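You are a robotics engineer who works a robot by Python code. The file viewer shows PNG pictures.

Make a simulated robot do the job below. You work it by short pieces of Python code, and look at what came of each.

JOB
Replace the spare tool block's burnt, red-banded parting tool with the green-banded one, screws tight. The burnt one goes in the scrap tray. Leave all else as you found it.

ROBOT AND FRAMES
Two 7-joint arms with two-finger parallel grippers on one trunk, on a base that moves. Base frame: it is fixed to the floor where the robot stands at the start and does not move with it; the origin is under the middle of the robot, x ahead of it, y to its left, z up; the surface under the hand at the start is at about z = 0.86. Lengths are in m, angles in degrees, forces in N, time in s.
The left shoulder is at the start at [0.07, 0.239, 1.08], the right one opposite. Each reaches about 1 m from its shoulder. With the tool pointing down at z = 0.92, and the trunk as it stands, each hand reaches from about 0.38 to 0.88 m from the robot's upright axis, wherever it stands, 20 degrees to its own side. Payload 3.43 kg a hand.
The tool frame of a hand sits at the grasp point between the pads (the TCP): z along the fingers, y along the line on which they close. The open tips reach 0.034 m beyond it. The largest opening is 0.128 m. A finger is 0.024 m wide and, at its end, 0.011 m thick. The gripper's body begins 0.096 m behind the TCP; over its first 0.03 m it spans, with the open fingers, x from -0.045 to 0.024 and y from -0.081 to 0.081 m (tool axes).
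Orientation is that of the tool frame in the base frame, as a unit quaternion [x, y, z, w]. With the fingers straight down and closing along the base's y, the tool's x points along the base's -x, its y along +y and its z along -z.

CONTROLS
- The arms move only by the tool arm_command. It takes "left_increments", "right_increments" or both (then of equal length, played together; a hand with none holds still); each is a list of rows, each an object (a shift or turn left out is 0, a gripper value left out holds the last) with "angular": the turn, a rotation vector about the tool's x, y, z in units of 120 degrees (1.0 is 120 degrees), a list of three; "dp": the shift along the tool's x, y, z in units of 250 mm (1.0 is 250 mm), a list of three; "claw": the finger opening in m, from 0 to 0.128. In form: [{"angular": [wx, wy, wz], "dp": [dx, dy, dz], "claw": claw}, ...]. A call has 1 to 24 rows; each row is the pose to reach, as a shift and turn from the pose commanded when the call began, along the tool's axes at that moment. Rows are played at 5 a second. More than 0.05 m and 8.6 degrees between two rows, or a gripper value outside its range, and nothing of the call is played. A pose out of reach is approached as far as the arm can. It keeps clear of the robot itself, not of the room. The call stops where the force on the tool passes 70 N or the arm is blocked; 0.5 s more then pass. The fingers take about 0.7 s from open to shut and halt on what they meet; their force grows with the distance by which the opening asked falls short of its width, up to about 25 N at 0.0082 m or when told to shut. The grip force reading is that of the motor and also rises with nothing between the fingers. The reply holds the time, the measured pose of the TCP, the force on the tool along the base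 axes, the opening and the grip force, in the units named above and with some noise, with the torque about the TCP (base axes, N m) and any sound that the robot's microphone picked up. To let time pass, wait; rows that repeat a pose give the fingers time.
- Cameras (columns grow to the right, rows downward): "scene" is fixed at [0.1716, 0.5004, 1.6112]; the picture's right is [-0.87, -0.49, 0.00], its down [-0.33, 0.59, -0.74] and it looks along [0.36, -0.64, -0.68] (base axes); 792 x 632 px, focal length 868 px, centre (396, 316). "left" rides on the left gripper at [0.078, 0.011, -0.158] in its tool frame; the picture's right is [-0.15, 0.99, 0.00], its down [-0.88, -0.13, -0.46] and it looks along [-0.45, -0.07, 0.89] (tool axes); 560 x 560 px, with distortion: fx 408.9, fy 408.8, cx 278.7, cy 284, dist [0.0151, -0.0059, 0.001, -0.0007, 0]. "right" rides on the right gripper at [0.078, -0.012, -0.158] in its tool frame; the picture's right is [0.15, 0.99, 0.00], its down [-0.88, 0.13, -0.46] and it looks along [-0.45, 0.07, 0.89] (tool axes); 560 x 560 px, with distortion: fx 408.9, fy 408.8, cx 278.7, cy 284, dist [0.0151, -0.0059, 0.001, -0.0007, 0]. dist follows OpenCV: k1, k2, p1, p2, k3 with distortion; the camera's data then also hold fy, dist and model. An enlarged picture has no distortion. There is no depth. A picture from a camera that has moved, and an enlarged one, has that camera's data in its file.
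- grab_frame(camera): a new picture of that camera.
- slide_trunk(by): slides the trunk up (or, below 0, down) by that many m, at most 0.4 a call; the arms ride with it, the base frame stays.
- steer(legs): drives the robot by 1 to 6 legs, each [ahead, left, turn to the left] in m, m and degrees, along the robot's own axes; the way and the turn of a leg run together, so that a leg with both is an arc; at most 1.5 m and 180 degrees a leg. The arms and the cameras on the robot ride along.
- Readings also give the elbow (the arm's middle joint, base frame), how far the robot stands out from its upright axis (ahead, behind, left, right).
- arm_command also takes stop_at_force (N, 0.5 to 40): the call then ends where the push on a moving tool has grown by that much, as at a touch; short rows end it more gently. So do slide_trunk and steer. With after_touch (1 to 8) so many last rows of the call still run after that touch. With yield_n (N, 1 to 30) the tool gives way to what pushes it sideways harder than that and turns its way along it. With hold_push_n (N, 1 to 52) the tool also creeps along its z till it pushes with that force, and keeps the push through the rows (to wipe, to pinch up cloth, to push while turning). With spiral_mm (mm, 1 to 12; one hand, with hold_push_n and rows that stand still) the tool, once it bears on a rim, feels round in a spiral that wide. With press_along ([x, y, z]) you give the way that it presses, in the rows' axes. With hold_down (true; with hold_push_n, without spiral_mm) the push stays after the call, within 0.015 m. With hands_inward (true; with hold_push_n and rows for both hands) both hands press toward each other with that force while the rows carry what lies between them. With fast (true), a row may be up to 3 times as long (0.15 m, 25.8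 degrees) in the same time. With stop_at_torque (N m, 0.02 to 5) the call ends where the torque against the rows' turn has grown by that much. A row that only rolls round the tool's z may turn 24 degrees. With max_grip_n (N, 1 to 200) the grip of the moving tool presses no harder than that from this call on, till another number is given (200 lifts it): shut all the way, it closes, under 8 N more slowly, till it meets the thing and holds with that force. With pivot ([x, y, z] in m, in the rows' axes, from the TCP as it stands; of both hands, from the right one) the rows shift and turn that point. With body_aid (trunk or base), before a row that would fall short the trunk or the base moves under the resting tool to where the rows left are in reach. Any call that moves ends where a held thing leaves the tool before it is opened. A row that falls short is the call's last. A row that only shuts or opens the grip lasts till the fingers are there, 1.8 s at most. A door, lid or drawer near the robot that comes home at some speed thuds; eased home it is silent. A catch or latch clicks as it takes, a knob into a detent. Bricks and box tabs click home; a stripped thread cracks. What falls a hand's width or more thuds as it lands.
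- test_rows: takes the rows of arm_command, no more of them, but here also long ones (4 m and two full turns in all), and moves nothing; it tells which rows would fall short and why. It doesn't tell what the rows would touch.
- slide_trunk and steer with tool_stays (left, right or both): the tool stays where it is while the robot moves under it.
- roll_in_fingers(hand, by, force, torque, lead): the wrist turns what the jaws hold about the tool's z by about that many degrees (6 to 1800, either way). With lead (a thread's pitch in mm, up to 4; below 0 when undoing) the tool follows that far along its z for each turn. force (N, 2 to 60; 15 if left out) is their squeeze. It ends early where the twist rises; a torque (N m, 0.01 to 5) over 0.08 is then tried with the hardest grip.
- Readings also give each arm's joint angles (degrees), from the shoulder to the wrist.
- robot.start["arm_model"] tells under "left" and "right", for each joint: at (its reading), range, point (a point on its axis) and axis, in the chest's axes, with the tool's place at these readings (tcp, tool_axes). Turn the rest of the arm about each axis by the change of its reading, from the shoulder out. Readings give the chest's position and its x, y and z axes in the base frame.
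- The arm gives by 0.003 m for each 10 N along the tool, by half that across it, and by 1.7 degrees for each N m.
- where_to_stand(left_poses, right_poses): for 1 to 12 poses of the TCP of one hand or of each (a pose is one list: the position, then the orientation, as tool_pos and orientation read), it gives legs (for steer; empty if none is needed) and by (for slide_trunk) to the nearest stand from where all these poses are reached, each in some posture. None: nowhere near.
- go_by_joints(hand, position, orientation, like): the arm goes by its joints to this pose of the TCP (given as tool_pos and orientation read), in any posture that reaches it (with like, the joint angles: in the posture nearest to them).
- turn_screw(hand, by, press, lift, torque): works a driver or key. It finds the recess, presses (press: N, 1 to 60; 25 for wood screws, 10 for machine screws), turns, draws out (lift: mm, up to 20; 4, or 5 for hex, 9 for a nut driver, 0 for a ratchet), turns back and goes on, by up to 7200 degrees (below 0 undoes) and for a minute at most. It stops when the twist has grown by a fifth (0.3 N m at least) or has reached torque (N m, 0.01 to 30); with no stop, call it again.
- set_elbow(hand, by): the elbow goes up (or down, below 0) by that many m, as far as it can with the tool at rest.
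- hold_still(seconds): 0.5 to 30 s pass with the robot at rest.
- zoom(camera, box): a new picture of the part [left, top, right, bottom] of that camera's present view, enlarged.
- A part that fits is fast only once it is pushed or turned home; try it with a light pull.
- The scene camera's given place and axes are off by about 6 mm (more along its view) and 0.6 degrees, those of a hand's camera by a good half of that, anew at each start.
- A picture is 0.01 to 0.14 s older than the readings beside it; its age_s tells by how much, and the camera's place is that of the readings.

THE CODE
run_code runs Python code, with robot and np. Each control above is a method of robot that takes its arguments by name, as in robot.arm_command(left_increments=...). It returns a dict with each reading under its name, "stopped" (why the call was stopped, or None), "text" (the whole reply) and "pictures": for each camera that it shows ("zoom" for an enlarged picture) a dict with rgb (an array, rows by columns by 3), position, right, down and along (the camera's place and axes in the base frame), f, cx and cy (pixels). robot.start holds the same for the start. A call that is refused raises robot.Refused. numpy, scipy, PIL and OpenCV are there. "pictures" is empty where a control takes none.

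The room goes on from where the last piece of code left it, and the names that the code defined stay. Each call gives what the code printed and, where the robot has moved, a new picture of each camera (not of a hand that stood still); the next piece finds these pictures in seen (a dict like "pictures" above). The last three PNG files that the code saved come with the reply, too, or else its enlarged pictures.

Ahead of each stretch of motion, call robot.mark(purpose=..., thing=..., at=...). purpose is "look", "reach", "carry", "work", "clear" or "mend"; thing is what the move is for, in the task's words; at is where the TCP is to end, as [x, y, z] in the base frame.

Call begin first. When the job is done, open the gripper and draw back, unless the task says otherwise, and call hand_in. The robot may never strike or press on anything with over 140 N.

Request:
begin()

```text
The code runs in /workdir/runs/start0.
time_s: 0.0
left_tool_pos: [0.6173, 0.1946, 1.0976]
left_orientation: [-0.001, 1.0, 0.0, -0.001]
left_wrist_force: [0.2, 0.4, 0.1]
left_wrist_torque: [0.02, 0.0, 0.0]
left_finger_gap: 0.128
left_gripper_force: 0.2
left_joint angles: [104.8, 31.9, -72.6, 87.2, 102.4, -115.2, 60.0]
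left_elbow: [0.4358, 0.4409, 1.1877]
right_tool_pos: [0.4603, -0.2477, 1.0543]
right_orientation: [0.0, 1.0, 0.0, -0.001]
right_wrist_force: [-0.8, -0.6, 0.2]
right_wrist_torque: [-0.04, 0.0, 0.01]
right_finger_gap: 0.1282
right_gripper_force: 0.0
right_joint angles: [97.9, 47.9, -62.1, 121.3, -66.3, 115.1, -99.9]
right_elbow: [0.3748, -0.5355, 1.1382]
trunk travel left (down, up): [-0.56, 0.38]
robot x, y, heading: [-0.0006, 0.0011, -0.1]
stands out: [0.674, 0.299, 0.522, 0.619]
chest position: [0.0049, -0.0004, 1.0796]
chest axes: [[1.0, 0.0, -0.0042], [0.0, 1.0, 0.0004], [0.0042, -0.0004, 1.0]]
at 0 s; pictures: scene, right, left
```

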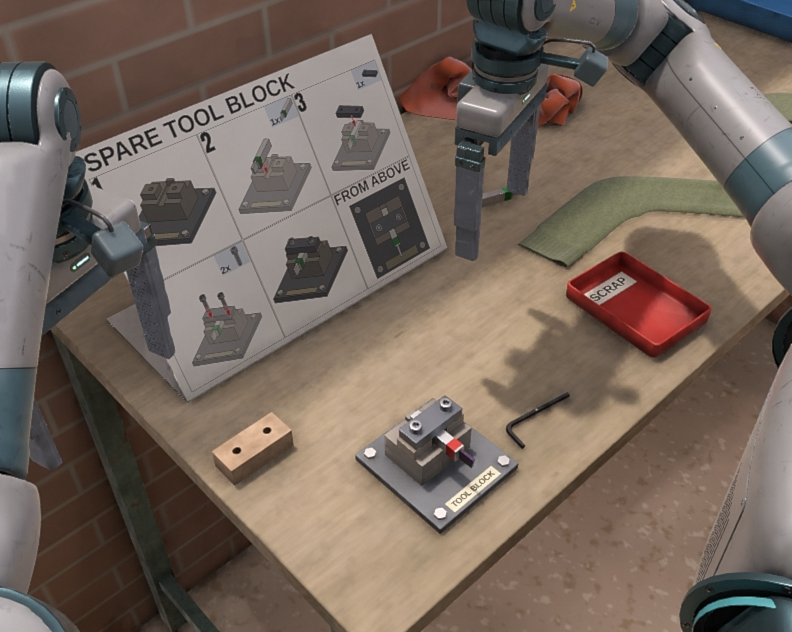

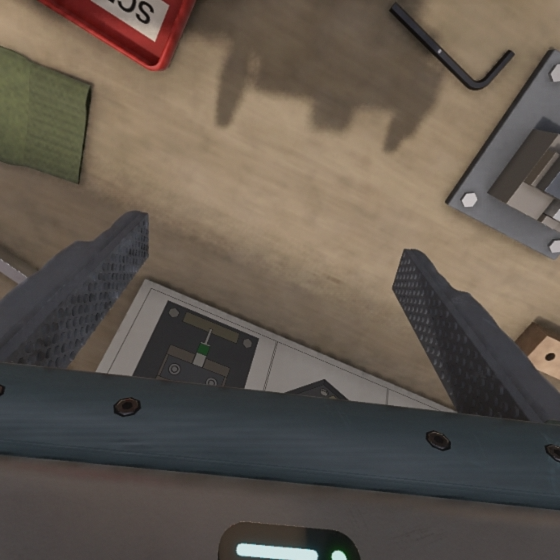

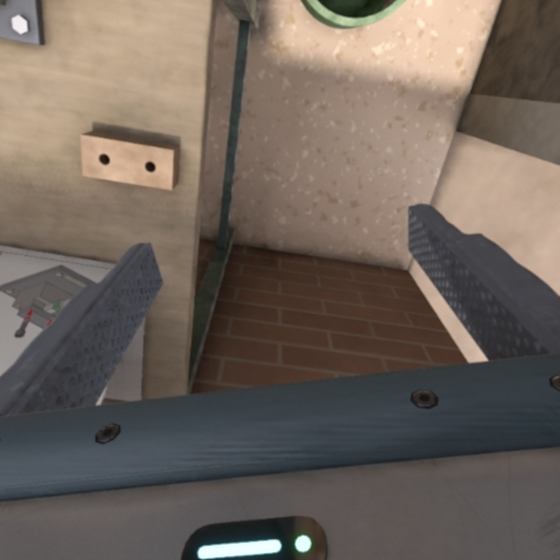

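```python
from PIL import Image
import cv2
def sv(p,n): Image.fromarray(p['rgb']).save(n)
print(robot.start.keys())
z1=robot.zoom(camera='scene',box=[70,20,460,410]); sv(z1['pictures']['zoom'],'a.png')
z2=robot.zoom(camera='scene',box=[350,380,530,540]); sv(z2['pictures']['zoom'],'b.png')
z3=robot.zoom(camera='scene',box=[460,360,600,470]); sv(z3['pictures']['zoom'],'c.png')
print({k:v for k,v in z2['pictures']['zoom'].items() if k!='rgb'}, z2['pictures']['zoom']['rgb'].shape)
print(z2['text'])
print({k:v for k,v in robot.start['pictures']['left'].items() if k!='rgb'})
print(robot.start['arm_model'])
```

```text
dict_keys(['stopped', 'text', 'time_s', 'left_tool_pos', 'left_orientation', 'left_wrist_force', 'left_wrist_torque', 'left_finger_gap', 'left_gripper_force', 'left_joint angles', 'left_elbow', 'right_tool_pos', 'right_orientation', 'right_wrist_force', 'right_wrist_torque', 'right_finger_gap', 'right_gripper_force', 'right_joint angles', 'right_elbow', 'trunk travel left (down, up)', 'robot x, y, heading', 'stands out', 'chest position', 'chest axes', 'pictures', 'arm_model'])
{'position': array([0.1716, 0.5004, 1.6112]), 'right': array([-0.8727, -0.4883,  0.    ]), 'down': array([-0.331 ,  0.5917, -0.7351]), 'along': array([ 0.3589, -0.6415, -0.678 ]), 'f': 3429.4, 'cx': 222.2, 'cy': -252.8, 'age_s': 0.08} (632, 792, 3)
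3.95 times; it has an f, cx and cy of its own
{'position': array([0.5407, 0.2057, 1.2564]), 'right': array([ 0.1463,  0.9893, -0.001 ]), 'down': array([ 0.8808, -0.1298,  0.4553]), 'along': array([ 0.4502, -0.0675, -0.8904]), 'f': 408.9, 'cx': 278.7, 'cy': 284.0, 'fy': 408.8, 'dist': array([ 0.0151, -0.0059,  0.001 , -0.0007,  0.    ]), 'model': 'radial', 'age_s': 0.052}
{'left': {'at': [104.79, 31.95, -72.63, 87.24, 102.36, -115.23, 60.01], 'range': [[-66.0, 170.0], [-23.0, 147.0], [-147.0, 147.0], [2.0, 144.0], [-164.0, 164.0], [-115.0, 115.0], [-172.0, 172.0]], 'point': [[0.0655, 0.1637, 0.0006], [0.0655, 0.2398, 0.0006], [0.1708, 0.3078, 0.0288], [0.43, 0.4401, 0.1084], [0.5044, 0.3743, 0.1612], [0.6073, 0.195, 0.2596], [0.6077, 0.195, 0.2046]], 'axis': [[0.0, -1.0, 0.0004], [-0.2593, 0.0003, 0.9658], [-0.8195, -0.5292, -0.2198], [0.4, -0.2536, -0.8807], [-0.4494, 0.7832, -0.4297], [-0.8659, -0.5002, -0.0062], [-0.0073, 0.0002, 1.0]], 'slides': [False, False, False, False, False, False, False], 'tcp': [0.609, 0.1949, 0.0236], 'tool_axes': [[-1.0, -0.0004, -0.0073], [-0.0004, 1.0, -0.0002], [0.0073, -0.0002, -1.0]]}, 'right': {'at': [97.93, 47.85, -62.13, 121.3, -66.31, 115.11, -99.91], 'range': [[-66.0, 170.0], [-23.0, 147.0], [-147.0, 147.0], [2.0, 144.0], [-164.0, 164.0], [-115.0, 115.0], [-172.0, 172.0]], 'point': [[0.0655, -0.1629, 0.0007], [0.0655, -0.2391, 0.0007], [0.1509, -0.3343, 0.013], [0.3691, -0.5373, 0.0598], [0.4139, -0.4518, 0.1177], [0.4488, -0.2476, 0.215], [0.4492, -0.2476, 0.16]], 'axis': [[0.0, -1.0, 0.0004], [0.1421, -0.0004, -0.9899], [0.6642, -0.7414, 0.0956], [-0.4686, -0.3133, 0.826], [0.1526, 0.8922, 0.4251], [-0.9851, 0.1719, -0.0073], [0.0073, -0.0005, -1.0]], 'slides': [False, False, False, False, False, False, False], 'tcp': [0.4505, -0.2477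, -0.021], 'tool_axes': [[-1.0, -0.0001, -0.0073], [-0.0001, 1.0, -0.0005], [0.0073, -0.0005, -1.0]]}}
at 0 s; pictures: a.png, b.png, c.png
```

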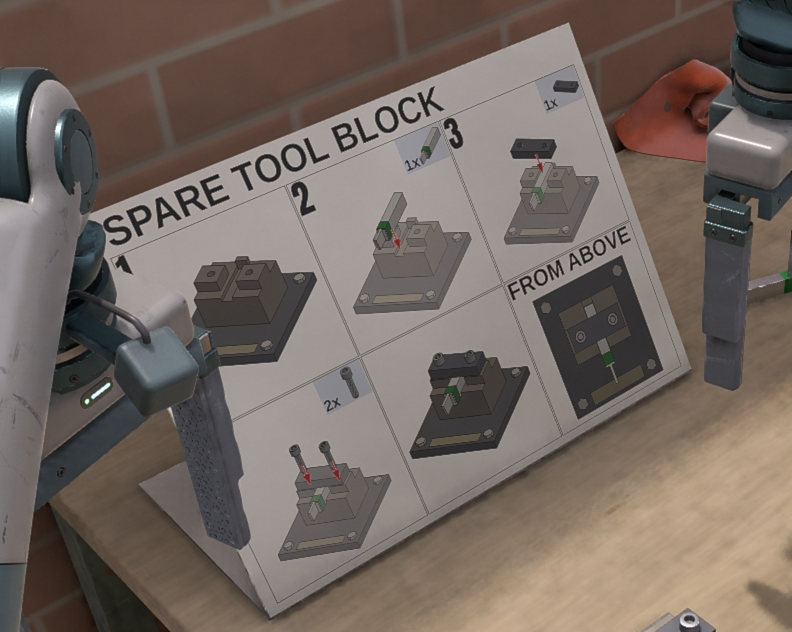

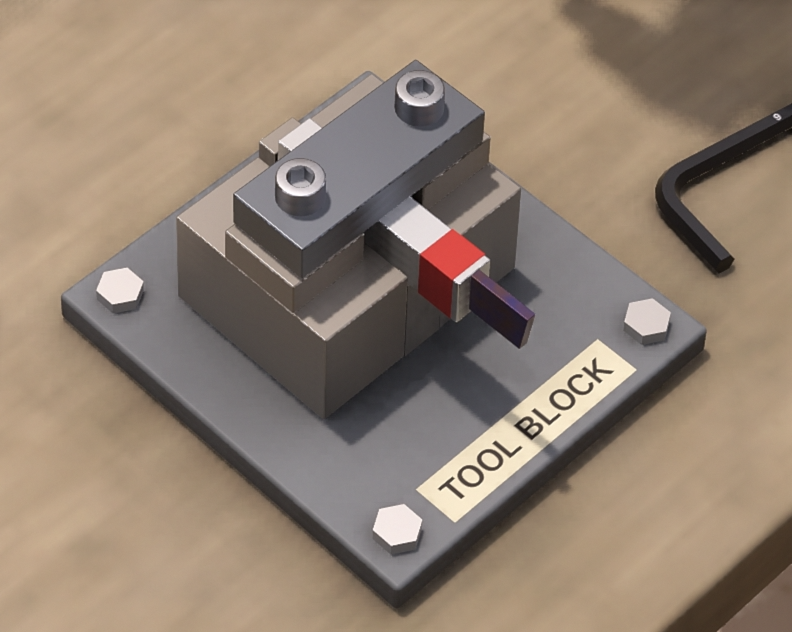

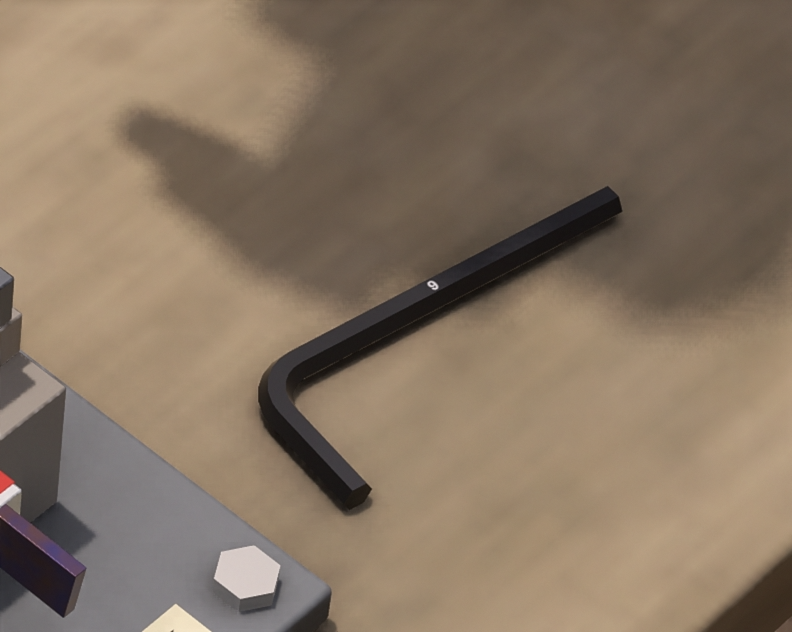

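```python
def zm(cam,box,n=None):
    p=robot.zoom(camera=cam,box=list(box))['pictures']['zoom']
    if n: sv(p,n)
    return p
a=zm('scene',[220,90,350,220]);b=zm('scene',[320,60,410,180]);c=zm('scene',[330,160,450,290]);d=zm('scene',[260,220,360,320]); e=zm('scene',[180,235,280,370]); f=zm('scene',[130,160,230,260])
Image.fromarray(np.vstack([np.hstack([f['rgb'],a['rgb']]),np.hstack([b['rgb'],e['rgb']])])).save('a.png')
Image.fromarray(np.hstack([d['rgb'],c['rgb']])).save('b.png')
g=zm('scene',[450,150,560,240]);h=zm('scene',[200,395,310,495])
Image.fromarray(np.hstack([g['rgb'],h['rgb']])).save('c.png')
```

```text
at 0 s; pictures: a.png, b.png, c.png
```

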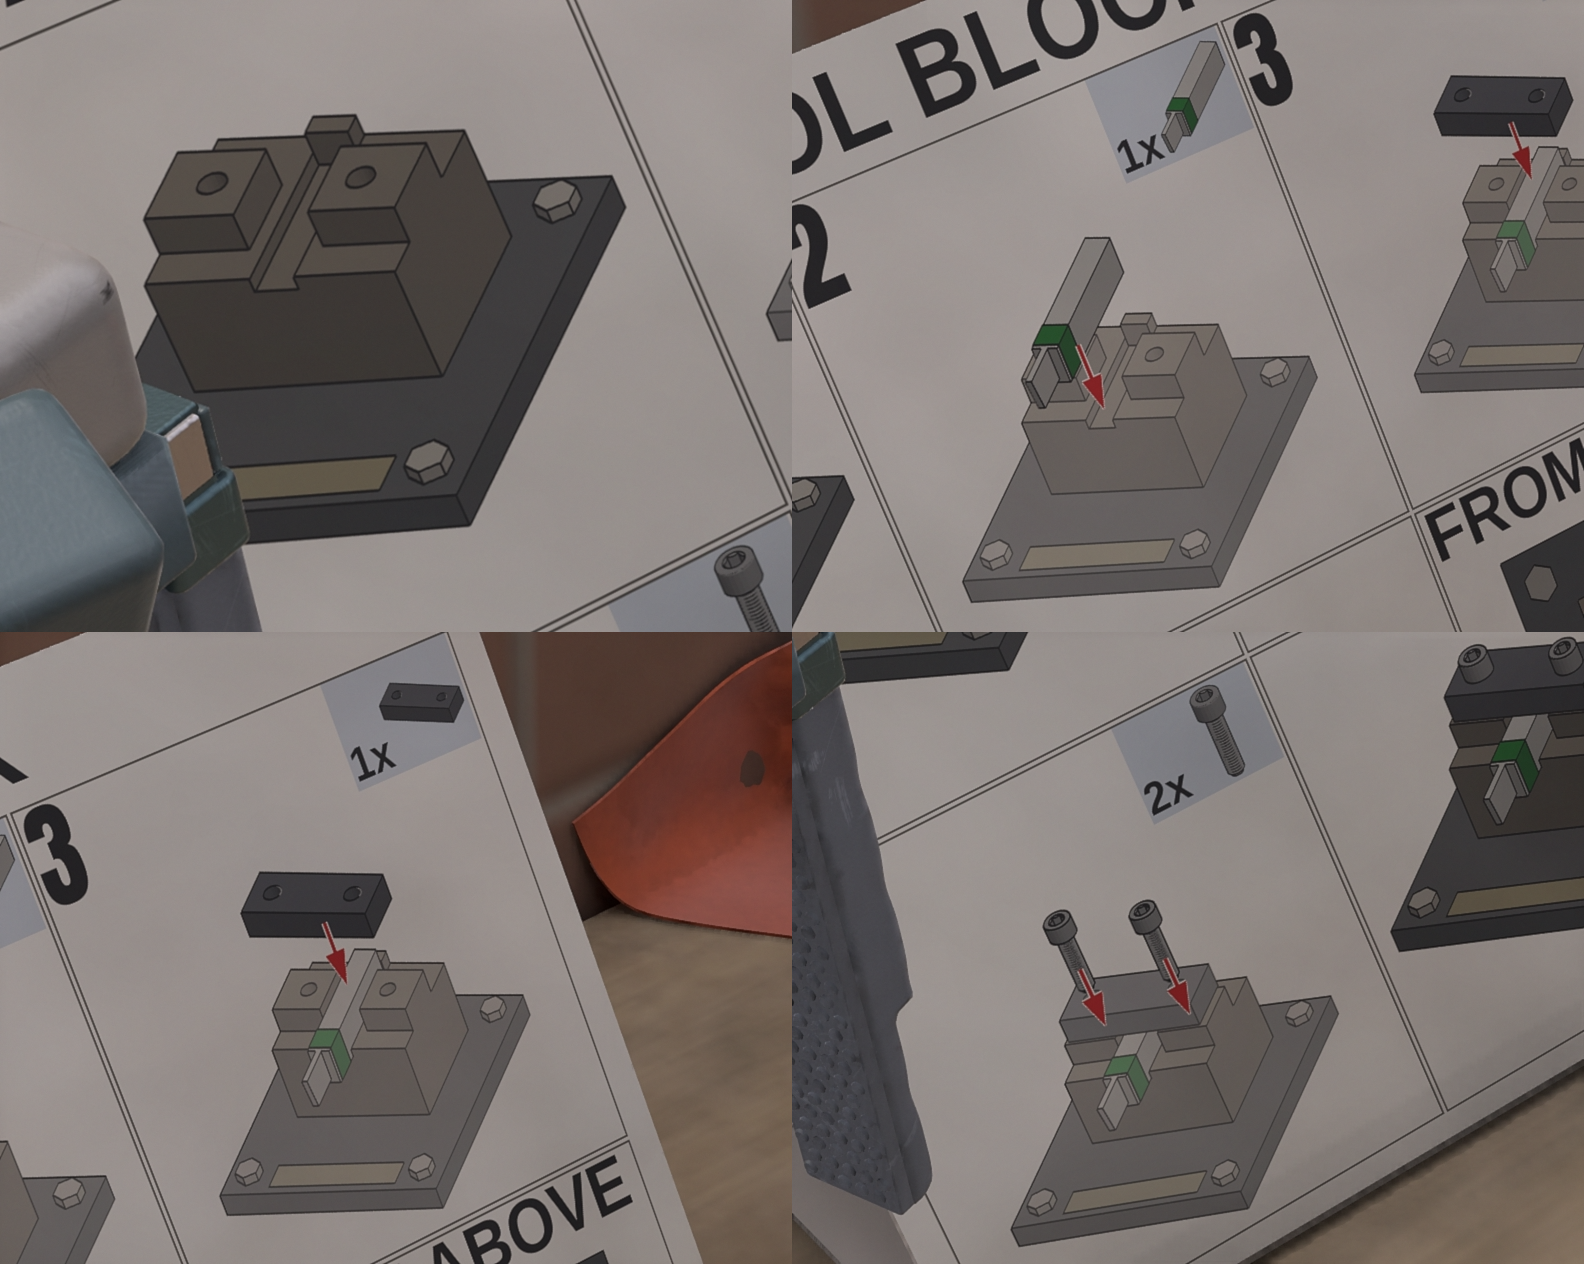

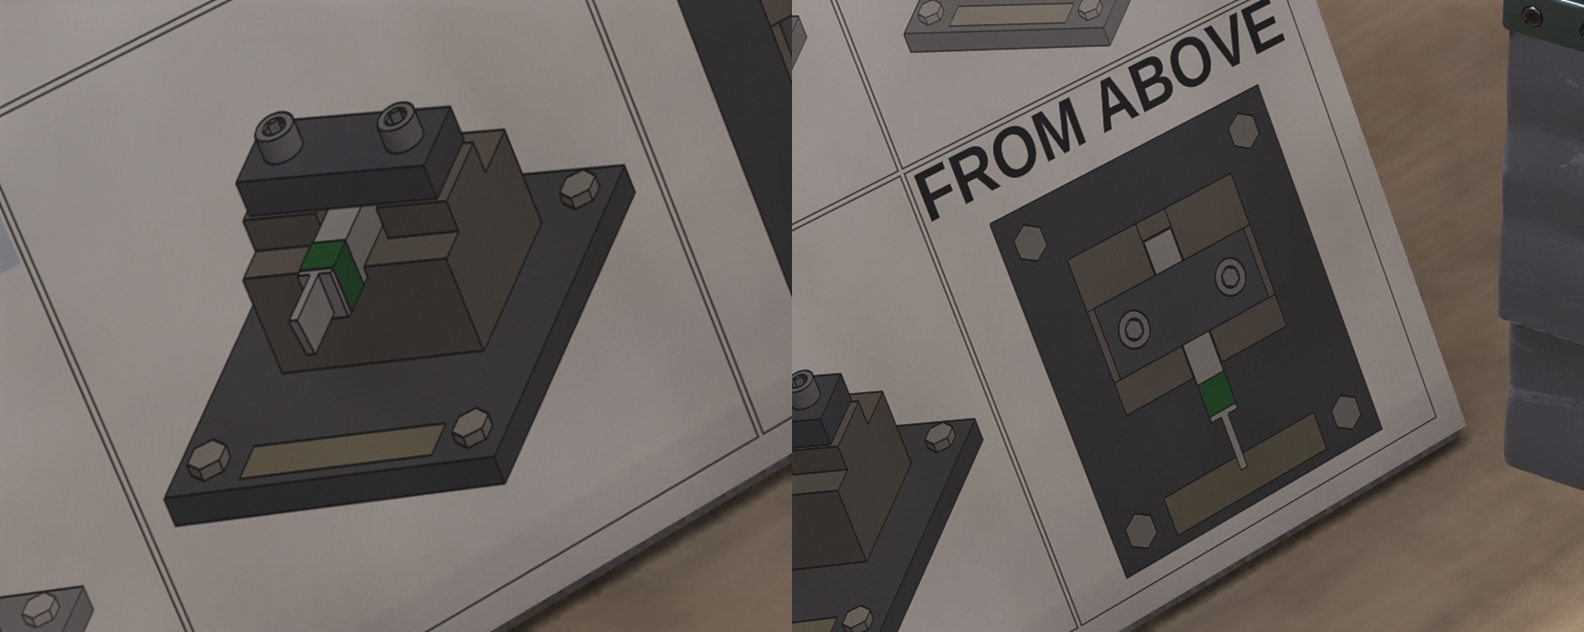

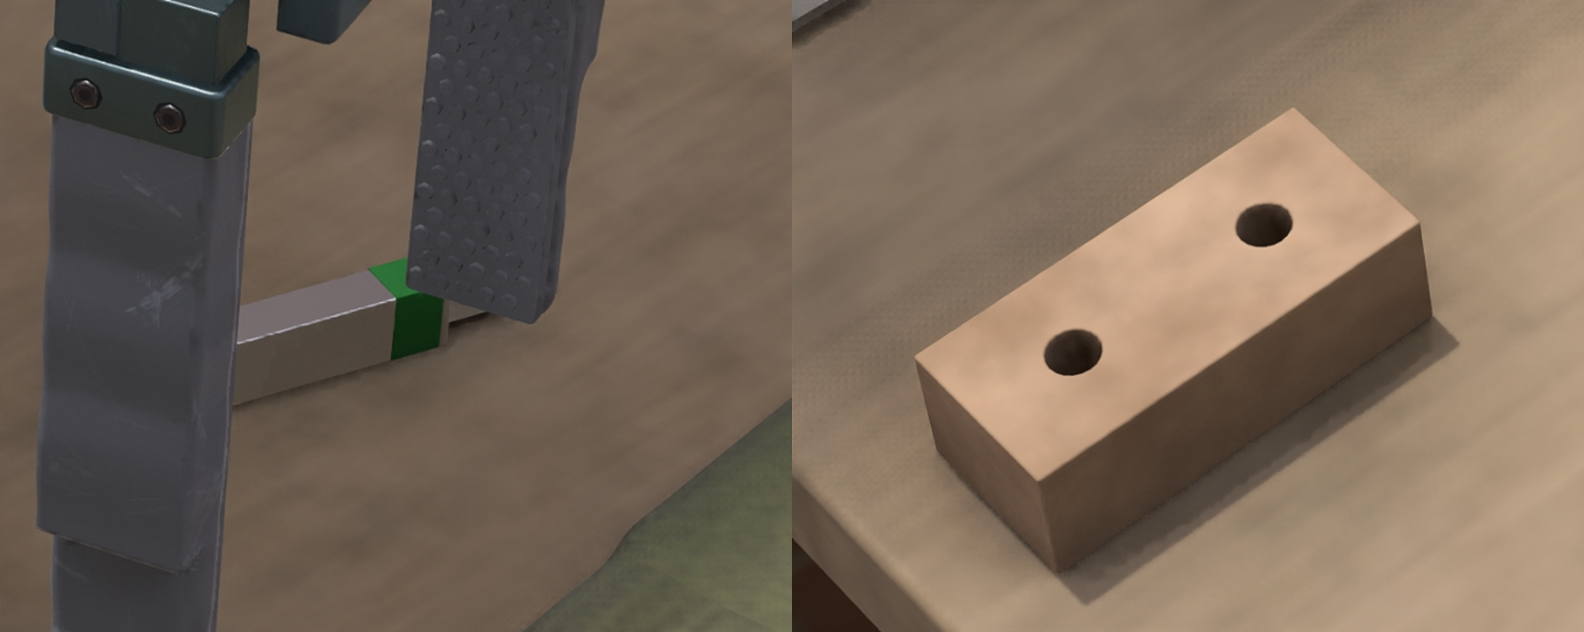

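```python
from scipy.spatial.transform import Rotation as Rot, Slerp
np.set_printoptions(precision=4,suppress=True,linewidth=160)
def ray(p,u,v):
    fy=p.get('fy',p['f'])
    if p.get('dist') is not None:
        K=np.array([[p['f'],0,p['cx']],[0,fy,p['cy']],[0,0,1]])
        x,y=cv2.undistortPoints(np.array([[[u,v]]],float),K,np.array(p['dist']))[0,0]
    else: x,y=(u-p['cx'])/p['f'],(v-p['cy'])/fy
    d=np.array(p['right'])*x+np.array(p['down'])*y+np.array(p['along'])
    return np.array(p['position']),d/np.linalg.norm(d)
def onz(p,u,v,z):
    o,d=ray(p,u,v); return o+d*(z-o[2])/d[2]
def proj(p,X):
    X=np.atleast_2d(X)-p['position']; c=np.stack([X@p['right'],X@p['down'],X@p['along']],1)
    K=np.array([[p['f'],0,p['cx']],[0,p.get('fy',p['f']),p['cy']],[0,0,1]])
    return cv2.projectPoints(c,np.zeros(3),np.zeros(3),K,np.array(p.get('dist',np.zeros(5)),float))[0][:,0].squeeze()
def tri(*obs):
    A=np.zeros((3,3));b=np.zeros(3);rs=[ray(*o) for o in obs]
    for o,d in rs:
        M=np.eye(3)-np.outer(d,d);A+=M;b+=M@o
    X=np.linalg.solve(A,b)
    return X,[round(float(np.linalg.norm(np.cross(X-o,d)))*1000,2) for o,d in rs]
S0=robot.start['pictures']['scene'];R0=robot.start['pictures']['right'];L0=robot.start['pictures']['left']
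SB=z2['pictures']['zoom'];SK=z3['pictures']['zoom'];SG=g;SW=h;SA=c
RK=zm('right',[380,0,530,150],'a.png');RB=zm('right',[420,120,560,260],'b.png');LW=zm('left',[0,0,200,200],'c.png')
print(RK['rgb'].shape)
for n,(u,v,z) in dict(plL=(62,297,.87),plF=(398,590,.87),plR=(706,332,.87),s1=(300,175,.94),s2=(420,87,.94)).items(): print(n,onz(SB,u,v,z))
for n,(u,v,z) in dict(long=(615,199,.863),bend=(262,385,.863),short=(358,497,.863)).items(): print(n,onz(SK,u,v,z))
print('green',onz(SG,395,298,.876),onz(SG,240,343,.876))
print('wood',onz(SW,281,352,.89),onz(SW,472,224,.89))
print('tray',[onz(S0,u,v,.88) for u,v in [(567,285),(622,252),(712,308),(655,348)]])
print('sheet',[onz(S0,u,v,.86) for u,v in [(190,400),(446,250),(108,320)]])
print('table',[onz(S0,u,v,.86) for u,v in [(50,330),(345,630),(410,630),(790,290)]])
```

```text
(560, 560, 3)
plL [0.4944 0.0125 0.87  ]
plF [0.3726 0.0506 0.87  ]
plR [ 0.3371 -0.0619  0.87  ]
s1 [ 0.4313 -0.0043  0.94  ]
s2 [ 0.4181 -0.0458  0.94  ]
long [ 0.3278 -0.1884  0.863 ]
bend [ 0.3708 -0.1079  0.863 ]
short [ 0.3433 -0.0912  0.863 ]
green [ 0.5519 -0.5086  0.876 ] [ 0.5734 -0.4779  0.876 ]
wood [0.5973 0.0814 0.89  ] [0.5857 0.0435 0.89  ]
tray [array([ 0.3947, -0.3509,  0.88  ]), array([ 0.3546, -0.4517,  0.88  ]), array([ 0.2199, -0.398 ,  0.88  ]), array([ 0.2612, -0.2933,  0.88  ])]
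sheet [array([0.707 , 0.0307, 0.86  ]), array([ 0.5747, -0.3625,  0.86  ]), array([ 0.8847, -0.0252,  0.86  ])]
table [array([0.9353, 0.0241, 0.86  ]), array([0.4028, 0.183 , 0.86  ]), array([0.3508, 0.1539, 0.86  ]), array([ 0.1404, -0.5083,  0.86  ])]
at 0 s; pictures: a.png, b.png, c.png
```

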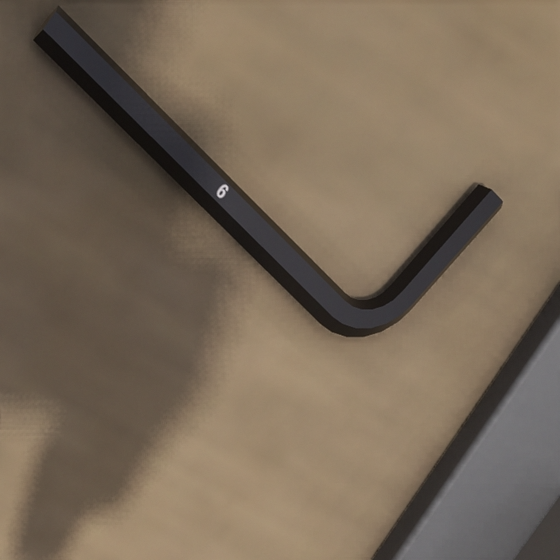

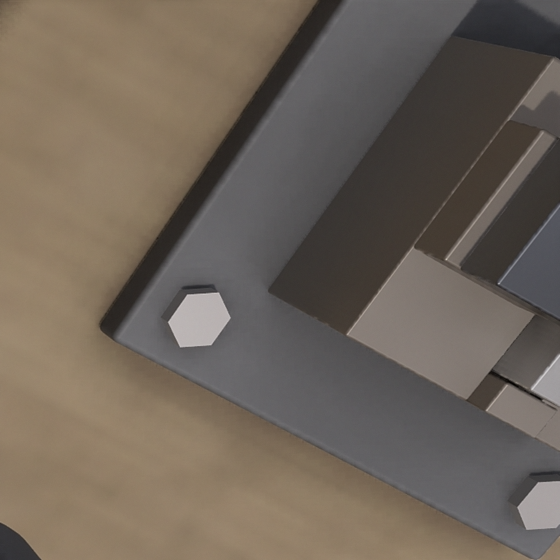

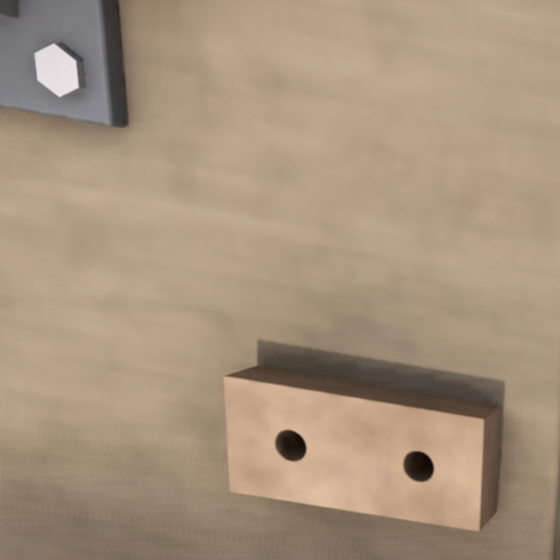

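```python
print('6',tri((SK,432,286),(RK,222,191)), onz(RK,222,191,.866), onz(SK,432,286,.866))
print('bolt',tri((SB,120,287),(LW,57,70)),tri((SB,120,287),(RB,545,504)),tri((LW,57,70),(RB,545,504)))
print('wood',tri((SW,281,352),(LW,418,466)),tri((SW,472,224),(LW,290,445)))
for n,(u,v) in dict(long=(51,21),bend=(360,330),short=(492,197)).items(): print(n,onz(RK,u,v,.866))
print(onz(RB,199,319,.875),onz(RB,545,504,.875),onz(LW,57,70,.875),[onz(SB,u,v,.875) for u,v in [(120,287),(397,526),(647,318)]])
SB2=zm('scene',[375,390,485,478],'a.png')
SB3=zm('scene',[395,400,455,460],'b.png')
print(SB2['f'],SB3['f'])
```

```text
6 (array([ 0.3503, -0.1458,  0.866 ]), [0.48, 0.48]) [ 0.3498 -0.146   0.866 ] [ 0.3508 -0.1457  0.866 ]
bolt (array([0.4775, 0.0112, 0.8816]), [1.24, 1.24]) (array([0.4807, 0.0038, 0.8727]), [0.47, 0.47]) (array([0.4785, 0.006 , 0.8707]), [2.52, 2.52])
wood (array([0.5944, 0.0848, 0.8952]), [0.35, 0.35]) (array([0.5825, 0.0478, 0.8958]), [0.64, 0.64])
long [ 0.3277 -0.187   0.866 ]
bend [ 0.3695 -0.11    0.866 ]
short [ 0.3429 -0.0929  0.866 ]
[ 0.4511 -0.0888  0.875 ] [0.4796 0.0019 0.875 ] [0.4768 0.0091 0.875 ] [array([0.4803, 0.0053, 0.875 ]), array([0.3801, 0.0368, 0.875 ]), array([ 0.3516, -0.0547,  0.875 ])]
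6235.3 9145.1
at 0 s; pictures: a.png, b.png
```

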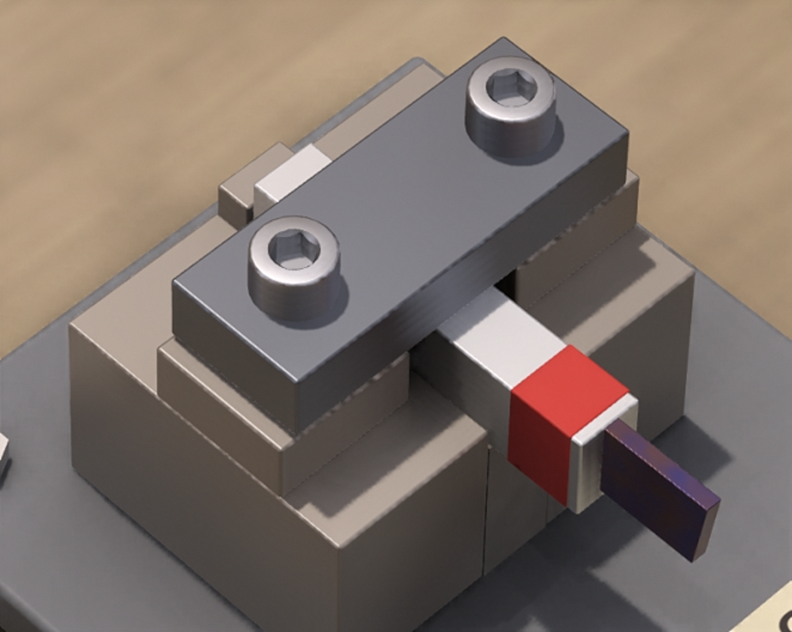

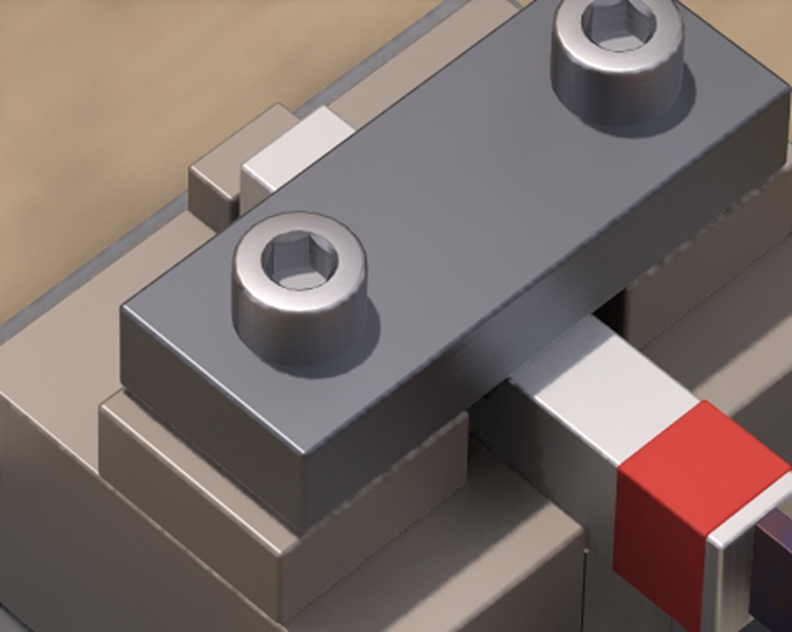

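```python
from scipy.optimize import least_squares
P0=dict(x=.425,y=-.025,yaw=-17.3,pw=.059,pb=.055,pf=-.072,pz=.01,bw=.036,bb=.034,bf=-.025,bz=.04,sw=.036,sa=.012,sz=.05,si=.011,cw=.033,ca=.012,c0=.052,c1=.064,sy=.022,hz=.072,tw=.006,tb=.027,tf=-.043,t0=.036,t1=.052,b0=-.03,b1=-.042,tip=-.063,k0=.037,k1=.05)
obsS=[(SB,(62,297),'pb,pw,pz'),(SB,(398,590),'pf,pw,pz'),(SB,(706,332),'pf,-pw,pz'),(SB,(63,317),'pb,pw,0'),(SB,(398,610),'pf,pw,0'),(SB,(704,350),'pf,-pw,0'),(SB,(326,418),'bf,bw,pz'),
(SB2,(71,324),'bb,bw,bz'),(SB2,(340,546),'bf,bw,bz'),(SB2,(694,270),'bf,-bw,bz'),(SB2,(73,467),'bb,bw,pz'),(SB2,(685,417),'bf,-bw,pz'),
(SB2,(158,349),'sa,sw,sz'),(SB2,(281,450),'-sa,sw,sz'),(SB2,(638,177),'-sa,-sw,sz'),(SB2,(281,496),'-sa,sw,bz'),(SB2,(159,392),'sa,sw,bz'),(SB2,(408,351),'-sa,si,sz'),(SB2,(408,397),'-sa,si,bz'),
(SB2,(174,281),'ca,cw,c1'),(SB2,(297,381),'-ca,cw,c1'),(SB2,(628,131),'-ca,-cw,c1'),(SB2,(504,37),'ca,-cw,c1'),(SB2,(174,336),'ca,cw,c0'),(SB2,(297,435),'-ca,cw,c0'),
(SB2,(294,248),'0,sy,hz'),(SB2,(511,88),'0,-sy,hz'),
(SB2,(255,187),'tb,tw,t1'),(SB2,(312,144),'tb,-tw,t1'),(SB2,(579,444),'tf,tw,t1'),(SB2,(637,399),'tf,-tw,t1'),(SB2,(578,512),'tf,tw,t0'),(SB2,(510,391),'b0,tw,t1'),(SB2,(570,346),'b0,-tw,t1'),(SB2,(569,438),'b1,tw,t1'),(SB2,(714,504),'tip,0,k1'),(SB2,(700,558),'tip,0,k0')]
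def bl(P,a,b,c):
    t=np.radians(P['yaw']);return np.array([P['x']+a*np.cos(t)-b*np.sin(t),P['y']+a*np.sin(t)+b*np.cos(t),P.get('z',.86)+c])
ks=list(P0)
def res(v):
    P=dict(zip(ks,v));return np.concatenate([proj(p,bl(P,*eval(e,{},P)))-uv for p,uv,e in obsS])
r=least_squares(res,list(P0.values()),x_scale=[1 if k=='yaw' else .001 for k in ks]);PS=dict(zip(ks,r.x))
print({k:round(float(v*(1 if k=='yaw' else 1000)),2) for k,v in PS.items()},np.abs(r.fun).max())
```

```text
{'x': 426.57, 'y': -29.28, 'yaw': -17.33, 'pw': 59.37, 'pb': 53.03, 'pf': -74.99, 'pz': 9.16, 'bw': 36.66, 'bb': 30.94, 'bf': -24.99, 'bz': 43.21, 'sw': 36.58, 'sa': 12.6, 'sz': 53.53, 'si': 10.94, 'cw': 33.61, 'ca': 12.51, 'c0': 53.97, 'c1': 66.15, 'sy': 21.91, 'hz': 74.38, 'tw': 5.94, 'tb': 24.36, 'tf': -41.46, 't0': 39.26, 't1': 54.34, 'b0': -28.0, 'b1': -39.47, 'tip': -60.86, 'k0': 41.55, 'k1': 53.98} 4.3487829350060565
at 0 s; pictures: none, as the robot has not moved
```

```python
ST=dict(robot.start)
def down(yaw): return Rot.from_euler('z',yaw,degrees=True)*Rot.from_quat([0,1,0,0])
def frame(x=None,y=None,z=None):
    n=lambda v:np.array(v,float)/np.linalg.norm(v)
    if x is None: z=n(z);x=n(np.cross(y,z));y=np.cross(z,x)
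    elif y is None: z=n(z);y=n(np.cross(z,x));x=np.cross(y,z)
    return Rot.from_matrix(np.stack([x,y,z],1))
CMD={h:(np.array(ST[h+'_tool_pos']),down(0)) for h in('left','right')}
def mkrow(h,p,R,claw=None):
    p0,R0_=CMD[h]
    r={'dp':(R0_.inv().apply(np.array(p)-p0)/.25).tolist(),'angular':(np.degrees((R0_.inv()*R).as_rotvec())/120).tolist()}
    if claw is not None: r['claw']=float(claw)
    return r
AM=robot.start['arm_model']
def fk(h,q,dz=0):
    m=AM[h];R=np.eye(3);t=np.zeros(3);pts=[]
    for i in range(7):
        a=np.array(m['axis'][i]);a=a/np.linalg.norm(a);p=np.array(m['point'][i]);pts.append(R@p+t)
        Ri=Rot.from_rotvec(a*np.radians(q[i]-m['at'][i])).as_matrix()
        t=R@(p-Ri@p)+t;R=R@Ri
    C=np.array(robot.start['chest axes']).T;c=np.array(robot.start['chest position'])+[0,0,dz]
    return C@(R@m['tcp']+t)+c,Rot.from_matrix(C@R@np.array(m['tool_axes']).T),np.array(pts)@C.T+c
def ik(h,p,R,q0,dz=0):
    lo,hi=np.array(AM[h]['range']).T;q0=np.clip(q0,lo+.1,hi-.1)
    def f(q):
        a,b,_=fk(h,q,dz);return np.r_[(a-p)*1000,np.degrees((b.inv()*R).as_rotvec())*3,(q-q0)*.02]
    r=least_squares(f,q0,bounds=(lo,hi));return r.x,np.linalg.norm(r.fun[:6])
def horiz(psi,pitch=0):
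    t=np.radians(psi);s=np.radians(pitch);return frame(y=[0,0,-1],z=[np.cos(t)*np.cos(s),np.sin(t)*np.cos(s),-np.sin(s)])
for dz in (0,.15,.25):
    print('dz',dz)
    q,e=ik('right',[.345,-.156,.896],down(61.5),AM['right']['at'],dz);print(' pick',q.round(),round(e,2),fk('right',q,dz)[2][3])
    for psi in (0,30,60,90):
        R=horiz(psi);q2,e=ik('right',np.array([.48,-.09,1.03])-R.apply([0,0,.03]),R,q,dz);print('  ho',psi,q2.round(),round(e,2),fk('right',q2,dz)[2][3])
    q,e=ik('left',[.45,-.05,1.05],down(-45),AM['left']['at'],dz);print(' L ho',q.round(),round(e,2),fk('left',q,dz)[2][3])
    q,e=ik('left',[.43,-.01,.98],down(-45),q,dz);print(' L scr',q.round(),round(e,2),fk('left',q,dz)[2][3])
print(robot.test_rows(right_increments=[mkrow('right',[.345,-.156,.95],down(61.5)),mkrow('right',[.345,-.156,.896],down(61.5)),mkrow('right',[.345,-.156,.98],down(61.5)),mkrow('right',[.46,-.11,1.03],horiz(45))])['text'])
```

```text
dz 0
 pick [  75.   33.  -60.  144.  -77.  112. -131.] 11.5 [ 0.4346 -0.4522  0.998 ]
  ho 0 [ 134.  -23. -131.  144. -111.  115.  -88.] 63.79 [ 0.361  -0.0494  1.3329]
  ho 30 [ 126.   61. -125.  144. -164.   24. -172.] 105.53 [ 0.2695 -0.601   1.1995]
  ho 60 [ 129.   65. -129.  144. -164.   10. -172.] 67.47 [ 0.2406 -0.6182  1.1903]
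  ho 90 [ 120.   62. -126.  125. -164.  -30. -172.] 81.94 [ 0.2726 -0.6064  1.1754]
 L ho [ 102.    8.  -70.  106.  108. -107.   57.] 0.0 [0.4876 0.2685 1.1787]
 L scr [  96.   14.  -73.  118.  104. -103.   61.] 0.0 [0.491  0.3115 1.1305]
dz 0.15
 pick [  67.   40.  -86.  144. -108.   98. -139.] 4.69 [ 0.3947 -0.4874  1.0958]
  ho 0 [ 113.  -23. -147.  144. -130.  115.  -84.] 55.38 [ 0.4367 -0.0557  1.359 ]
  ho 30 [ 107.   -6. -147.  144. -164.  115. -113.] 113.47 [ 0.483  -0.1754  1.3313]
  ho 60 [ 112.   58. -129.  144. -164.   23. -172.] 117.66 [ 0.3089 -0.5886  1.3065]
  ho 90 [ 108.   56. -131.  120. -164.  -29. -172.] 132.83 [ 0.3238 -0.5814  1.289 ]
 L ho [  89.   10.  -79.  113.   93. -100.   59.] 0.0 [0.4982 0.2792 1.225 ]
 L scr [ 82.  15. -84. 122.  86. -97.  61.] 0.0 [0.4889 0.3207 1.1762]
dz 0.25
 pick [  61.   40.  -99.  138. -125.   88. -142.] 0.02 [ 0.3735 -0.4918  1.1595]
  ho 0 [ 102.  -23. -147.  139. -129.  115.  -85.] 73.07 [ 0.4549 -0.0557  1.3844]
  ho 30 [  97.   -4. -147.  144. -164.  115. -117.] 110.59 [ 0.4966 -0.1921  1.3571]
  ho 60 [ 102.   51. -130.  140. -164.   30. -172.] 147.57 [ 0.3582 -0.5558  1.3711]
  ho 90 [  97.   50. -132.  111. -164.  -32. -172.] 160.59 [ 0.3627 -0.5541  1.3428]
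 L ho [ 80.  10. -86. 114.  82. -96.  58.] 0.01 [0.4916 0.2845 1.2578]
 L scr [ 74.  16. -92. 119.  74. -92.  58.] 0.0 [0.4747 0.3252 1.2127]
right hand would fall short: row 1, 2, 3, 4 (row 1: joint 4 at its end (1 is at the shoulder); short by 0.009 m and 3.0 degrees; the last pose is in reach with the trunk moved by 0.2 m; with body_aid the robot looks for a place from which the rows are in reach)
at 0 s; pictures: scene
```

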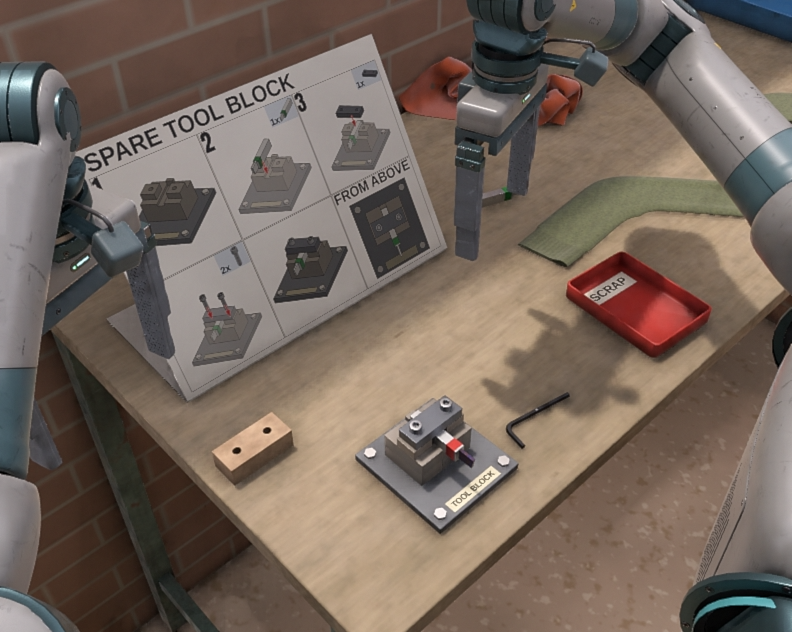

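```python
def tiltA(psi,pitch):
    t=np.radians(psi);s=np.radians(pitch);return frame(y=[0,0,1],z=[np.cos(t)*np.cos(s),np.sin(t)*np.cos(s),-np.sin(s)])
for dx,dz in ((0,.28),(.12,0),(.12,.15),(.16,.1)):
    print('back',dx,'dz',dz);o=np.array([dx,0,0])
    q=np.array(AM['right']['at']);q[6]=40
    for n,p,R in [('pick',[.345,-.156,.896],down(-118.5)),('over',[.345,-.156,.98],down(-118.5)),('ho',[.44,-.13,1.05],tiltA(72,45)),('burnt',[.397,-.02,.94],down(-197.3)),('out',[.35,-.005,.95],down(-197.3)),('tray',[.32,-.37,.92],down(-150)),('green',[.55,-.51,.9],down(-125))]:
        q,e=ik('right',p+o,R,q,dz);print('  ',n,q.round(),round(e,2),fk('right',q,dz)[2][3]-o)
    q,e=ik('left',[.43,-.01,.98]+o,down(-45),AM['left']['at'],dz);print(' L scr',q.round(),round(e,2),fk('left',q,dz)[2][3]-o)
def rollrows(h,p,yaws):
    p0,R0_=CMD[h];return [{'dp':(R0_.inv().apply(np.array(p)-p0)/.25).tolist(),'angular':[0,0,-y/120]} for y in yaws]
print(robot.test_rows(left_increments=rollrows('left',[.55,-.01,.98],range(0,-240,-15)))['text'])
print(robot.test_rows(left_increments=rollrows('left',[.55,-.01,.83],range(0,-240,-15)))['text'])
print(robot.test_rows(left_increments=rollrows('left',[.55,-.01,.98],range(0,120,15)))['text'])
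# sheet top corners: in the vertical planes through its side edges
A_=onz(S0,190,400,.86);B_=onz(S0,446,250,.86);n_=(A_-B_)/np.linalg.norm(A_-B_)
o,d=ray(S0,372,35);print('sheet top right',o+d*((B_-o)@n_)/(d@n_))
```

```text
back 0 dz 0.28
   pick [  54.   41.  -94.  134. -129.   90.   33.] 0.02 [ 0.3489 -0.4935  1.1538]
   over [  62.   40.  -89.  142. -117.   96.   39.] 0.0 [ 0.3765 -0.4921  1.1954]
   ho [  79.   62. -106.  137. -122.   32.  -78.] 0.05 [ 0.2955 -0.6014  1.3059]
   burnt [  56.   20.  -85.  122. -121.  101.  115.] 0.04 [ 0.4149 -0.3547  1.1306]
   out [  54.   17.  -86.  128. -122.  105.  123.] 0.0 [ 0.4128 -0.33    1.1167]
   tray [  54.   77.  -94.  138. -126.   71.   37.] 0.03 [ 0.1749 -0.6487  1.2811]
   green [  62.   65.  -86.   89. -102.   69.  -29.] 0.02 [ 0.2555 -0.6153  1.2646]
 L scr [ 71.  16. -93. 117.  70. -91.  57.] 0.01 [0.4678 0.326  1.2215]
back 0.12 dz 0
   pick [ 83.  38. -71. 127. -86. 105.  27.] 0.0 [ 0.3045 -0.4801  1.0442]
   over [ 91.  37. -67. 124. -76. 109.  28.] 0.0 [ 0.3115 -0.4715  1.0988]
   ho [ 73.  45. -42. 117. -82.  82. -92.] 0.02 [ 0.2634 -0.5255  1.0103]
   burnt [ 89.  18. -74. 108. -85. 105. 108.] 0.03 [ 0.367  -0.3444  1.0851]
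   out [ 91.  16. -73. 114. -82. 105. 117.] 0.0 [ 0.3702 -0.3299  1.0942]
   tray [ 83.  70. -68. 129. -82. 104.  29.] 0.02 [ 0.1239 -0.6325  1.072 ]
   green [ 87.  55. -75.  72. -95. 101. -39.] 0.02 [ 0.2231 -0.5714  1.0746]
 L scr [  95.   14.  -75.   98.   97. -105.   40.] 0.0 [0.3718 0.3103 1.1245]
back 0.12 dz 0.15
   pick [  70.   40.  -83.  126. -106.   94.   23.] 0.01 [ 0.2815 -0.4877  1.1145]
   over [ 78.  39. -78. 128. -94.  99.  26.] 0.0 [ 0.2956 -0.4865  1.1636]
   ho [  65.   53.  -60.  121.  -91.   62. -100.] 0.03 [ 0.2131 -0.5638  1.1277]
   burnt [  62.   15.  -63.  109. -112.  115.  100.] 0.03 [ 0.3286 -0.324   1.0445]
   out [  63.   14.  -66.  116. -108.  115.  110.] 0.0 [ 0.3343 -0.3154  1.0526]
   tray [  56.   70.  -62.  129. -102.   93.   26.] 0.02 [ 0.1051 -0.6308  1.1432]
   green [  68.   53.  -66.   71. -104.   91.  -40.] 0.02 [ 0.2161 -0.5639  1.1365]
 L scr [ 84.  15. -84. 101.  85. -95.  40.] 0.0 [0.37   0.3216 1.1871]
back 0.16 dz 0.1
   pick [ 75.  38. -79. 120. -99.  97.  19.] 0.01 [ 0.2561 -0.4803  1.0959]
   over [ 83.  38. -75. 120. -89. 102.  20.] 0.0 [ 0.2666 -0.4772  1.1446]
   ho [  68.   48.  -53.  113.  -87.   70. -102.] 0.03 [ 0.2035 -0.5385  1.0836]
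   burnt [  69.   14.  -62.  103. -107.  115.   97.] 0.03 [ 0.3097 -0.3181  1.0422]
   out [  70.   14.  -65.  110. -102.  115.  106.] 0.0 [ 0.3134 -0.3125  1.0501]
   tray [ 62.  65. -58. 123. -97. 101.  24.] 0.02 [ 0.0971 -0.6177  1.098 ]
   green [  75.   48.  -66.   60. -105.   96.  -45.] 0.03 [ 0.2137 -0.5359  1.1108]
 L scr [ 88.  14. -82.  93.  88. -98.  34.] 0.0 [0.3339 0.3109 1.1696]
every row is in reach
every row is in reach
every row is in reach
sheet top right [ 0.7162 -0.4101  1.1223]
at 0 s; pictures: scene
```

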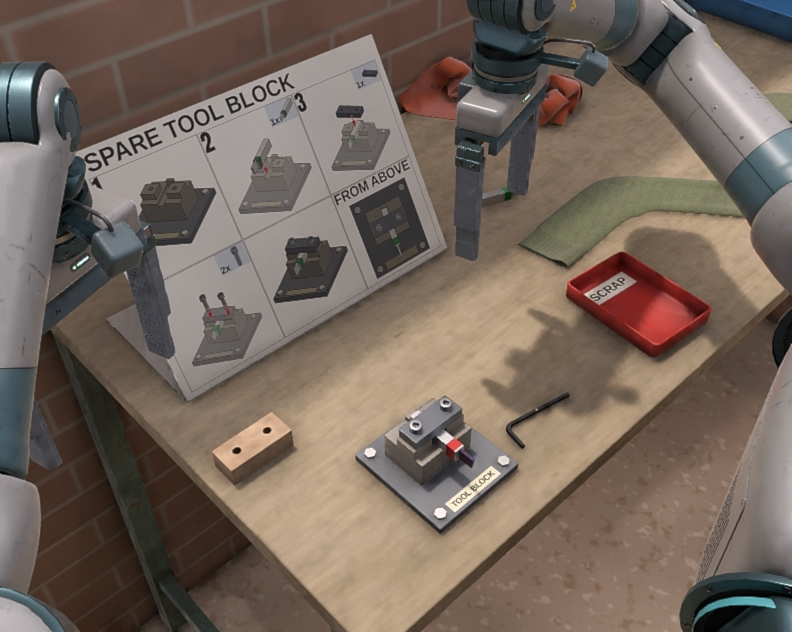

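```python
LOG=[]
def upd(r,show=True,hands=('left','right')):
    global ST
    ST={**ST,**{k:v for k,v in r.items() if k!='pictures'}};LOG.append(r)
    if show:
        print('t',r.get('time_s'),'stopped:',r['stopped'])
        for h in hands:
            p,R=pose(h);print(' ',h,p,'err mm',((p-CMD[h][0])*1000).round(1),'deg',np.degrees((R*CMD[h][1].inv()).as_rotvec()).round(2),'F',ST[h+'_wrist_force'],'T',ST[h+'_wrist_torque'],'gap',ST[h+'_finger_gap'],ST[h+'_gripper_force'],'q',np.round(ST[h+'_joint angles']))
    return r
def pose(h): return np.array(ST[h+'_tool_pos']),Rot.from_quat(ST[h+'_orientation'])
def sync(*hs):
    for h in hs: CMD[h]=pose(h)
def play(left=None,right=None,show=True,**kw):
    a={}
    for h,L in (('left',left),('right',right)):
        if L is not None: a[h+'_increments']=[mkrow(h,*w) for w in L]
    r=robot.arm_command(**a,**kw)
    for h,L in (('left',left),('right',right)):
        if L is not None: CMD[h]=(np.array(L[-1][0],float),L[-1][1])
    hs=[h for h,L in (('left',left),('right',right)) if L is not None]
    upd(r,show,hs)
    if r['stopped']: print(r['text']);sync(*hs)
    return r
def path(h,p,R=None,claw=None,via=(),n=None,step=.035,ang=7.5,start=None,ease=True,rwin=(0,1)):
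    # smooth Bezier path from the commanded pose
    p0,R0_=start or CMD[h];R=R0_ if R is None else R;C=np.array([p0,*via,p],float);rv=(R0_.inv()*R).as_rotvec()
    def at(s):
        Q=C
        while len(Q)>1: Q=Q[:-1]*(1-s)+Q[1:]*s
        return Q[0],R0_*Rot.from_rotvec(rv*np.clip((s-rwin[0])/(rwin[1]-rwin[0]),0,1))
    def mk(n):
        t=np.arange(n+1)/n;s=t-(.35*np.sin(2*np.pi*t)/(2*np.pi) if ease else 0);return [at(x) for x in s]
    if n is None:
        for n in range(1,80):
            W=mk(n)
            if all(np.linalg.norm(a[0]-b[0])<=step and np.degrees((a[1].inv()*b[1]).magnitude())<=ang for a,b in zip(W,W[1:])): break
    return [(a,b,claw) for a,b in mk(n)[1:]]
KT=np.array([.3277,-.187]);KD=np.array([.477,.879]);KG=KT+KD*.032
robot.mark(purpose='reach',thing='hex key',at=[KG[0],KG[1],.896])
r=robot.steer(legs=[[-.11,0,0]]);upd(r);print(r['text']);sync('left','right')
V1=r['pictures'];print(V1.keys())
W=path('right',[KG[0],KG[1],.965],down(-118.5),claw=.035,ang=8.3);print(len(W))
print(robot.test_rows(right_increments=[mkrow('right',*w) for w in W])['text'])
```

```text
t 1.9 stopped: None
  left [0.5096 0.1939 1.0968] err mm [-107.7   -0.7   -0.8] deg [0.   0.23 0.11] F [-0.4, 0.4, 0.1] T [-0.01, 0.03, 0.0] gap 0.128 0.1 q [ 105.   32.  -73.   87.  102. -115.   60.]
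  right [ 0.3499 -0.2486  1.0541] err mm [-110.4   -0.9   -0.2] deg [0.   0.23 0.  ] F [0.2, -0.1, 0.6] T [0.01, 0.01, 0.0] gap 0.1282 0.0 q [  98.   48.  -62.  121.  -66.  115. -100.]
time_s: 1.9
left_tool_pos: [0.5096, 0.1939, 1.0968]
left_orientation: [-0.001, 1.0, 0.0, -0.002]
left_wrist_force: [-0.4, 0.4, 0.1]
left_wrist_torque: [-0.01, 0.03, 0.0]
left_finger_gap: 0.128
left_gripper_force: 0.1
left_joint angles: [104.8, 31.9, -72.7, 87.1, 102.4, -115.3, 60.0]
left_elbow: [0.3243, 0.4363, 1.1865]
right_tool_pos: [0.3499, -0.2486, 1.0541]
right_orientation: [0.0, 1.0, 0.0, -0.002]
right_wrist_force: [0.2, -0.1, 0.6]
right_wrist_torque: [0.01, 0.01, 0.0]
right_finger_gap: 0.1282
right_gripper_force: 0.0
right_joint angles: [97.9, 47.9, -62.1, 121.2, -66.3, 115.1, -99.9]
right_elbow: [0.2609, -0.5372, 1.1403]
trunk travel left (down, up): [-0.56, 0.38]
robot x, y, heading: [-0.1093, 0.0008, -0.4]
stands out: [0.675, 0.299, 0.522, 0.619]
chest position: [-0.1057, -0.0004, 1.0794]
chest axes: [[1.0, 0.0, -0.0047], [0.0, 1.0, 0.0004], [0.0047, -0.0004, 1.0]]
dict_keys([])
20
every row is in reach
at 2 s; pictures: scene, right, left
```

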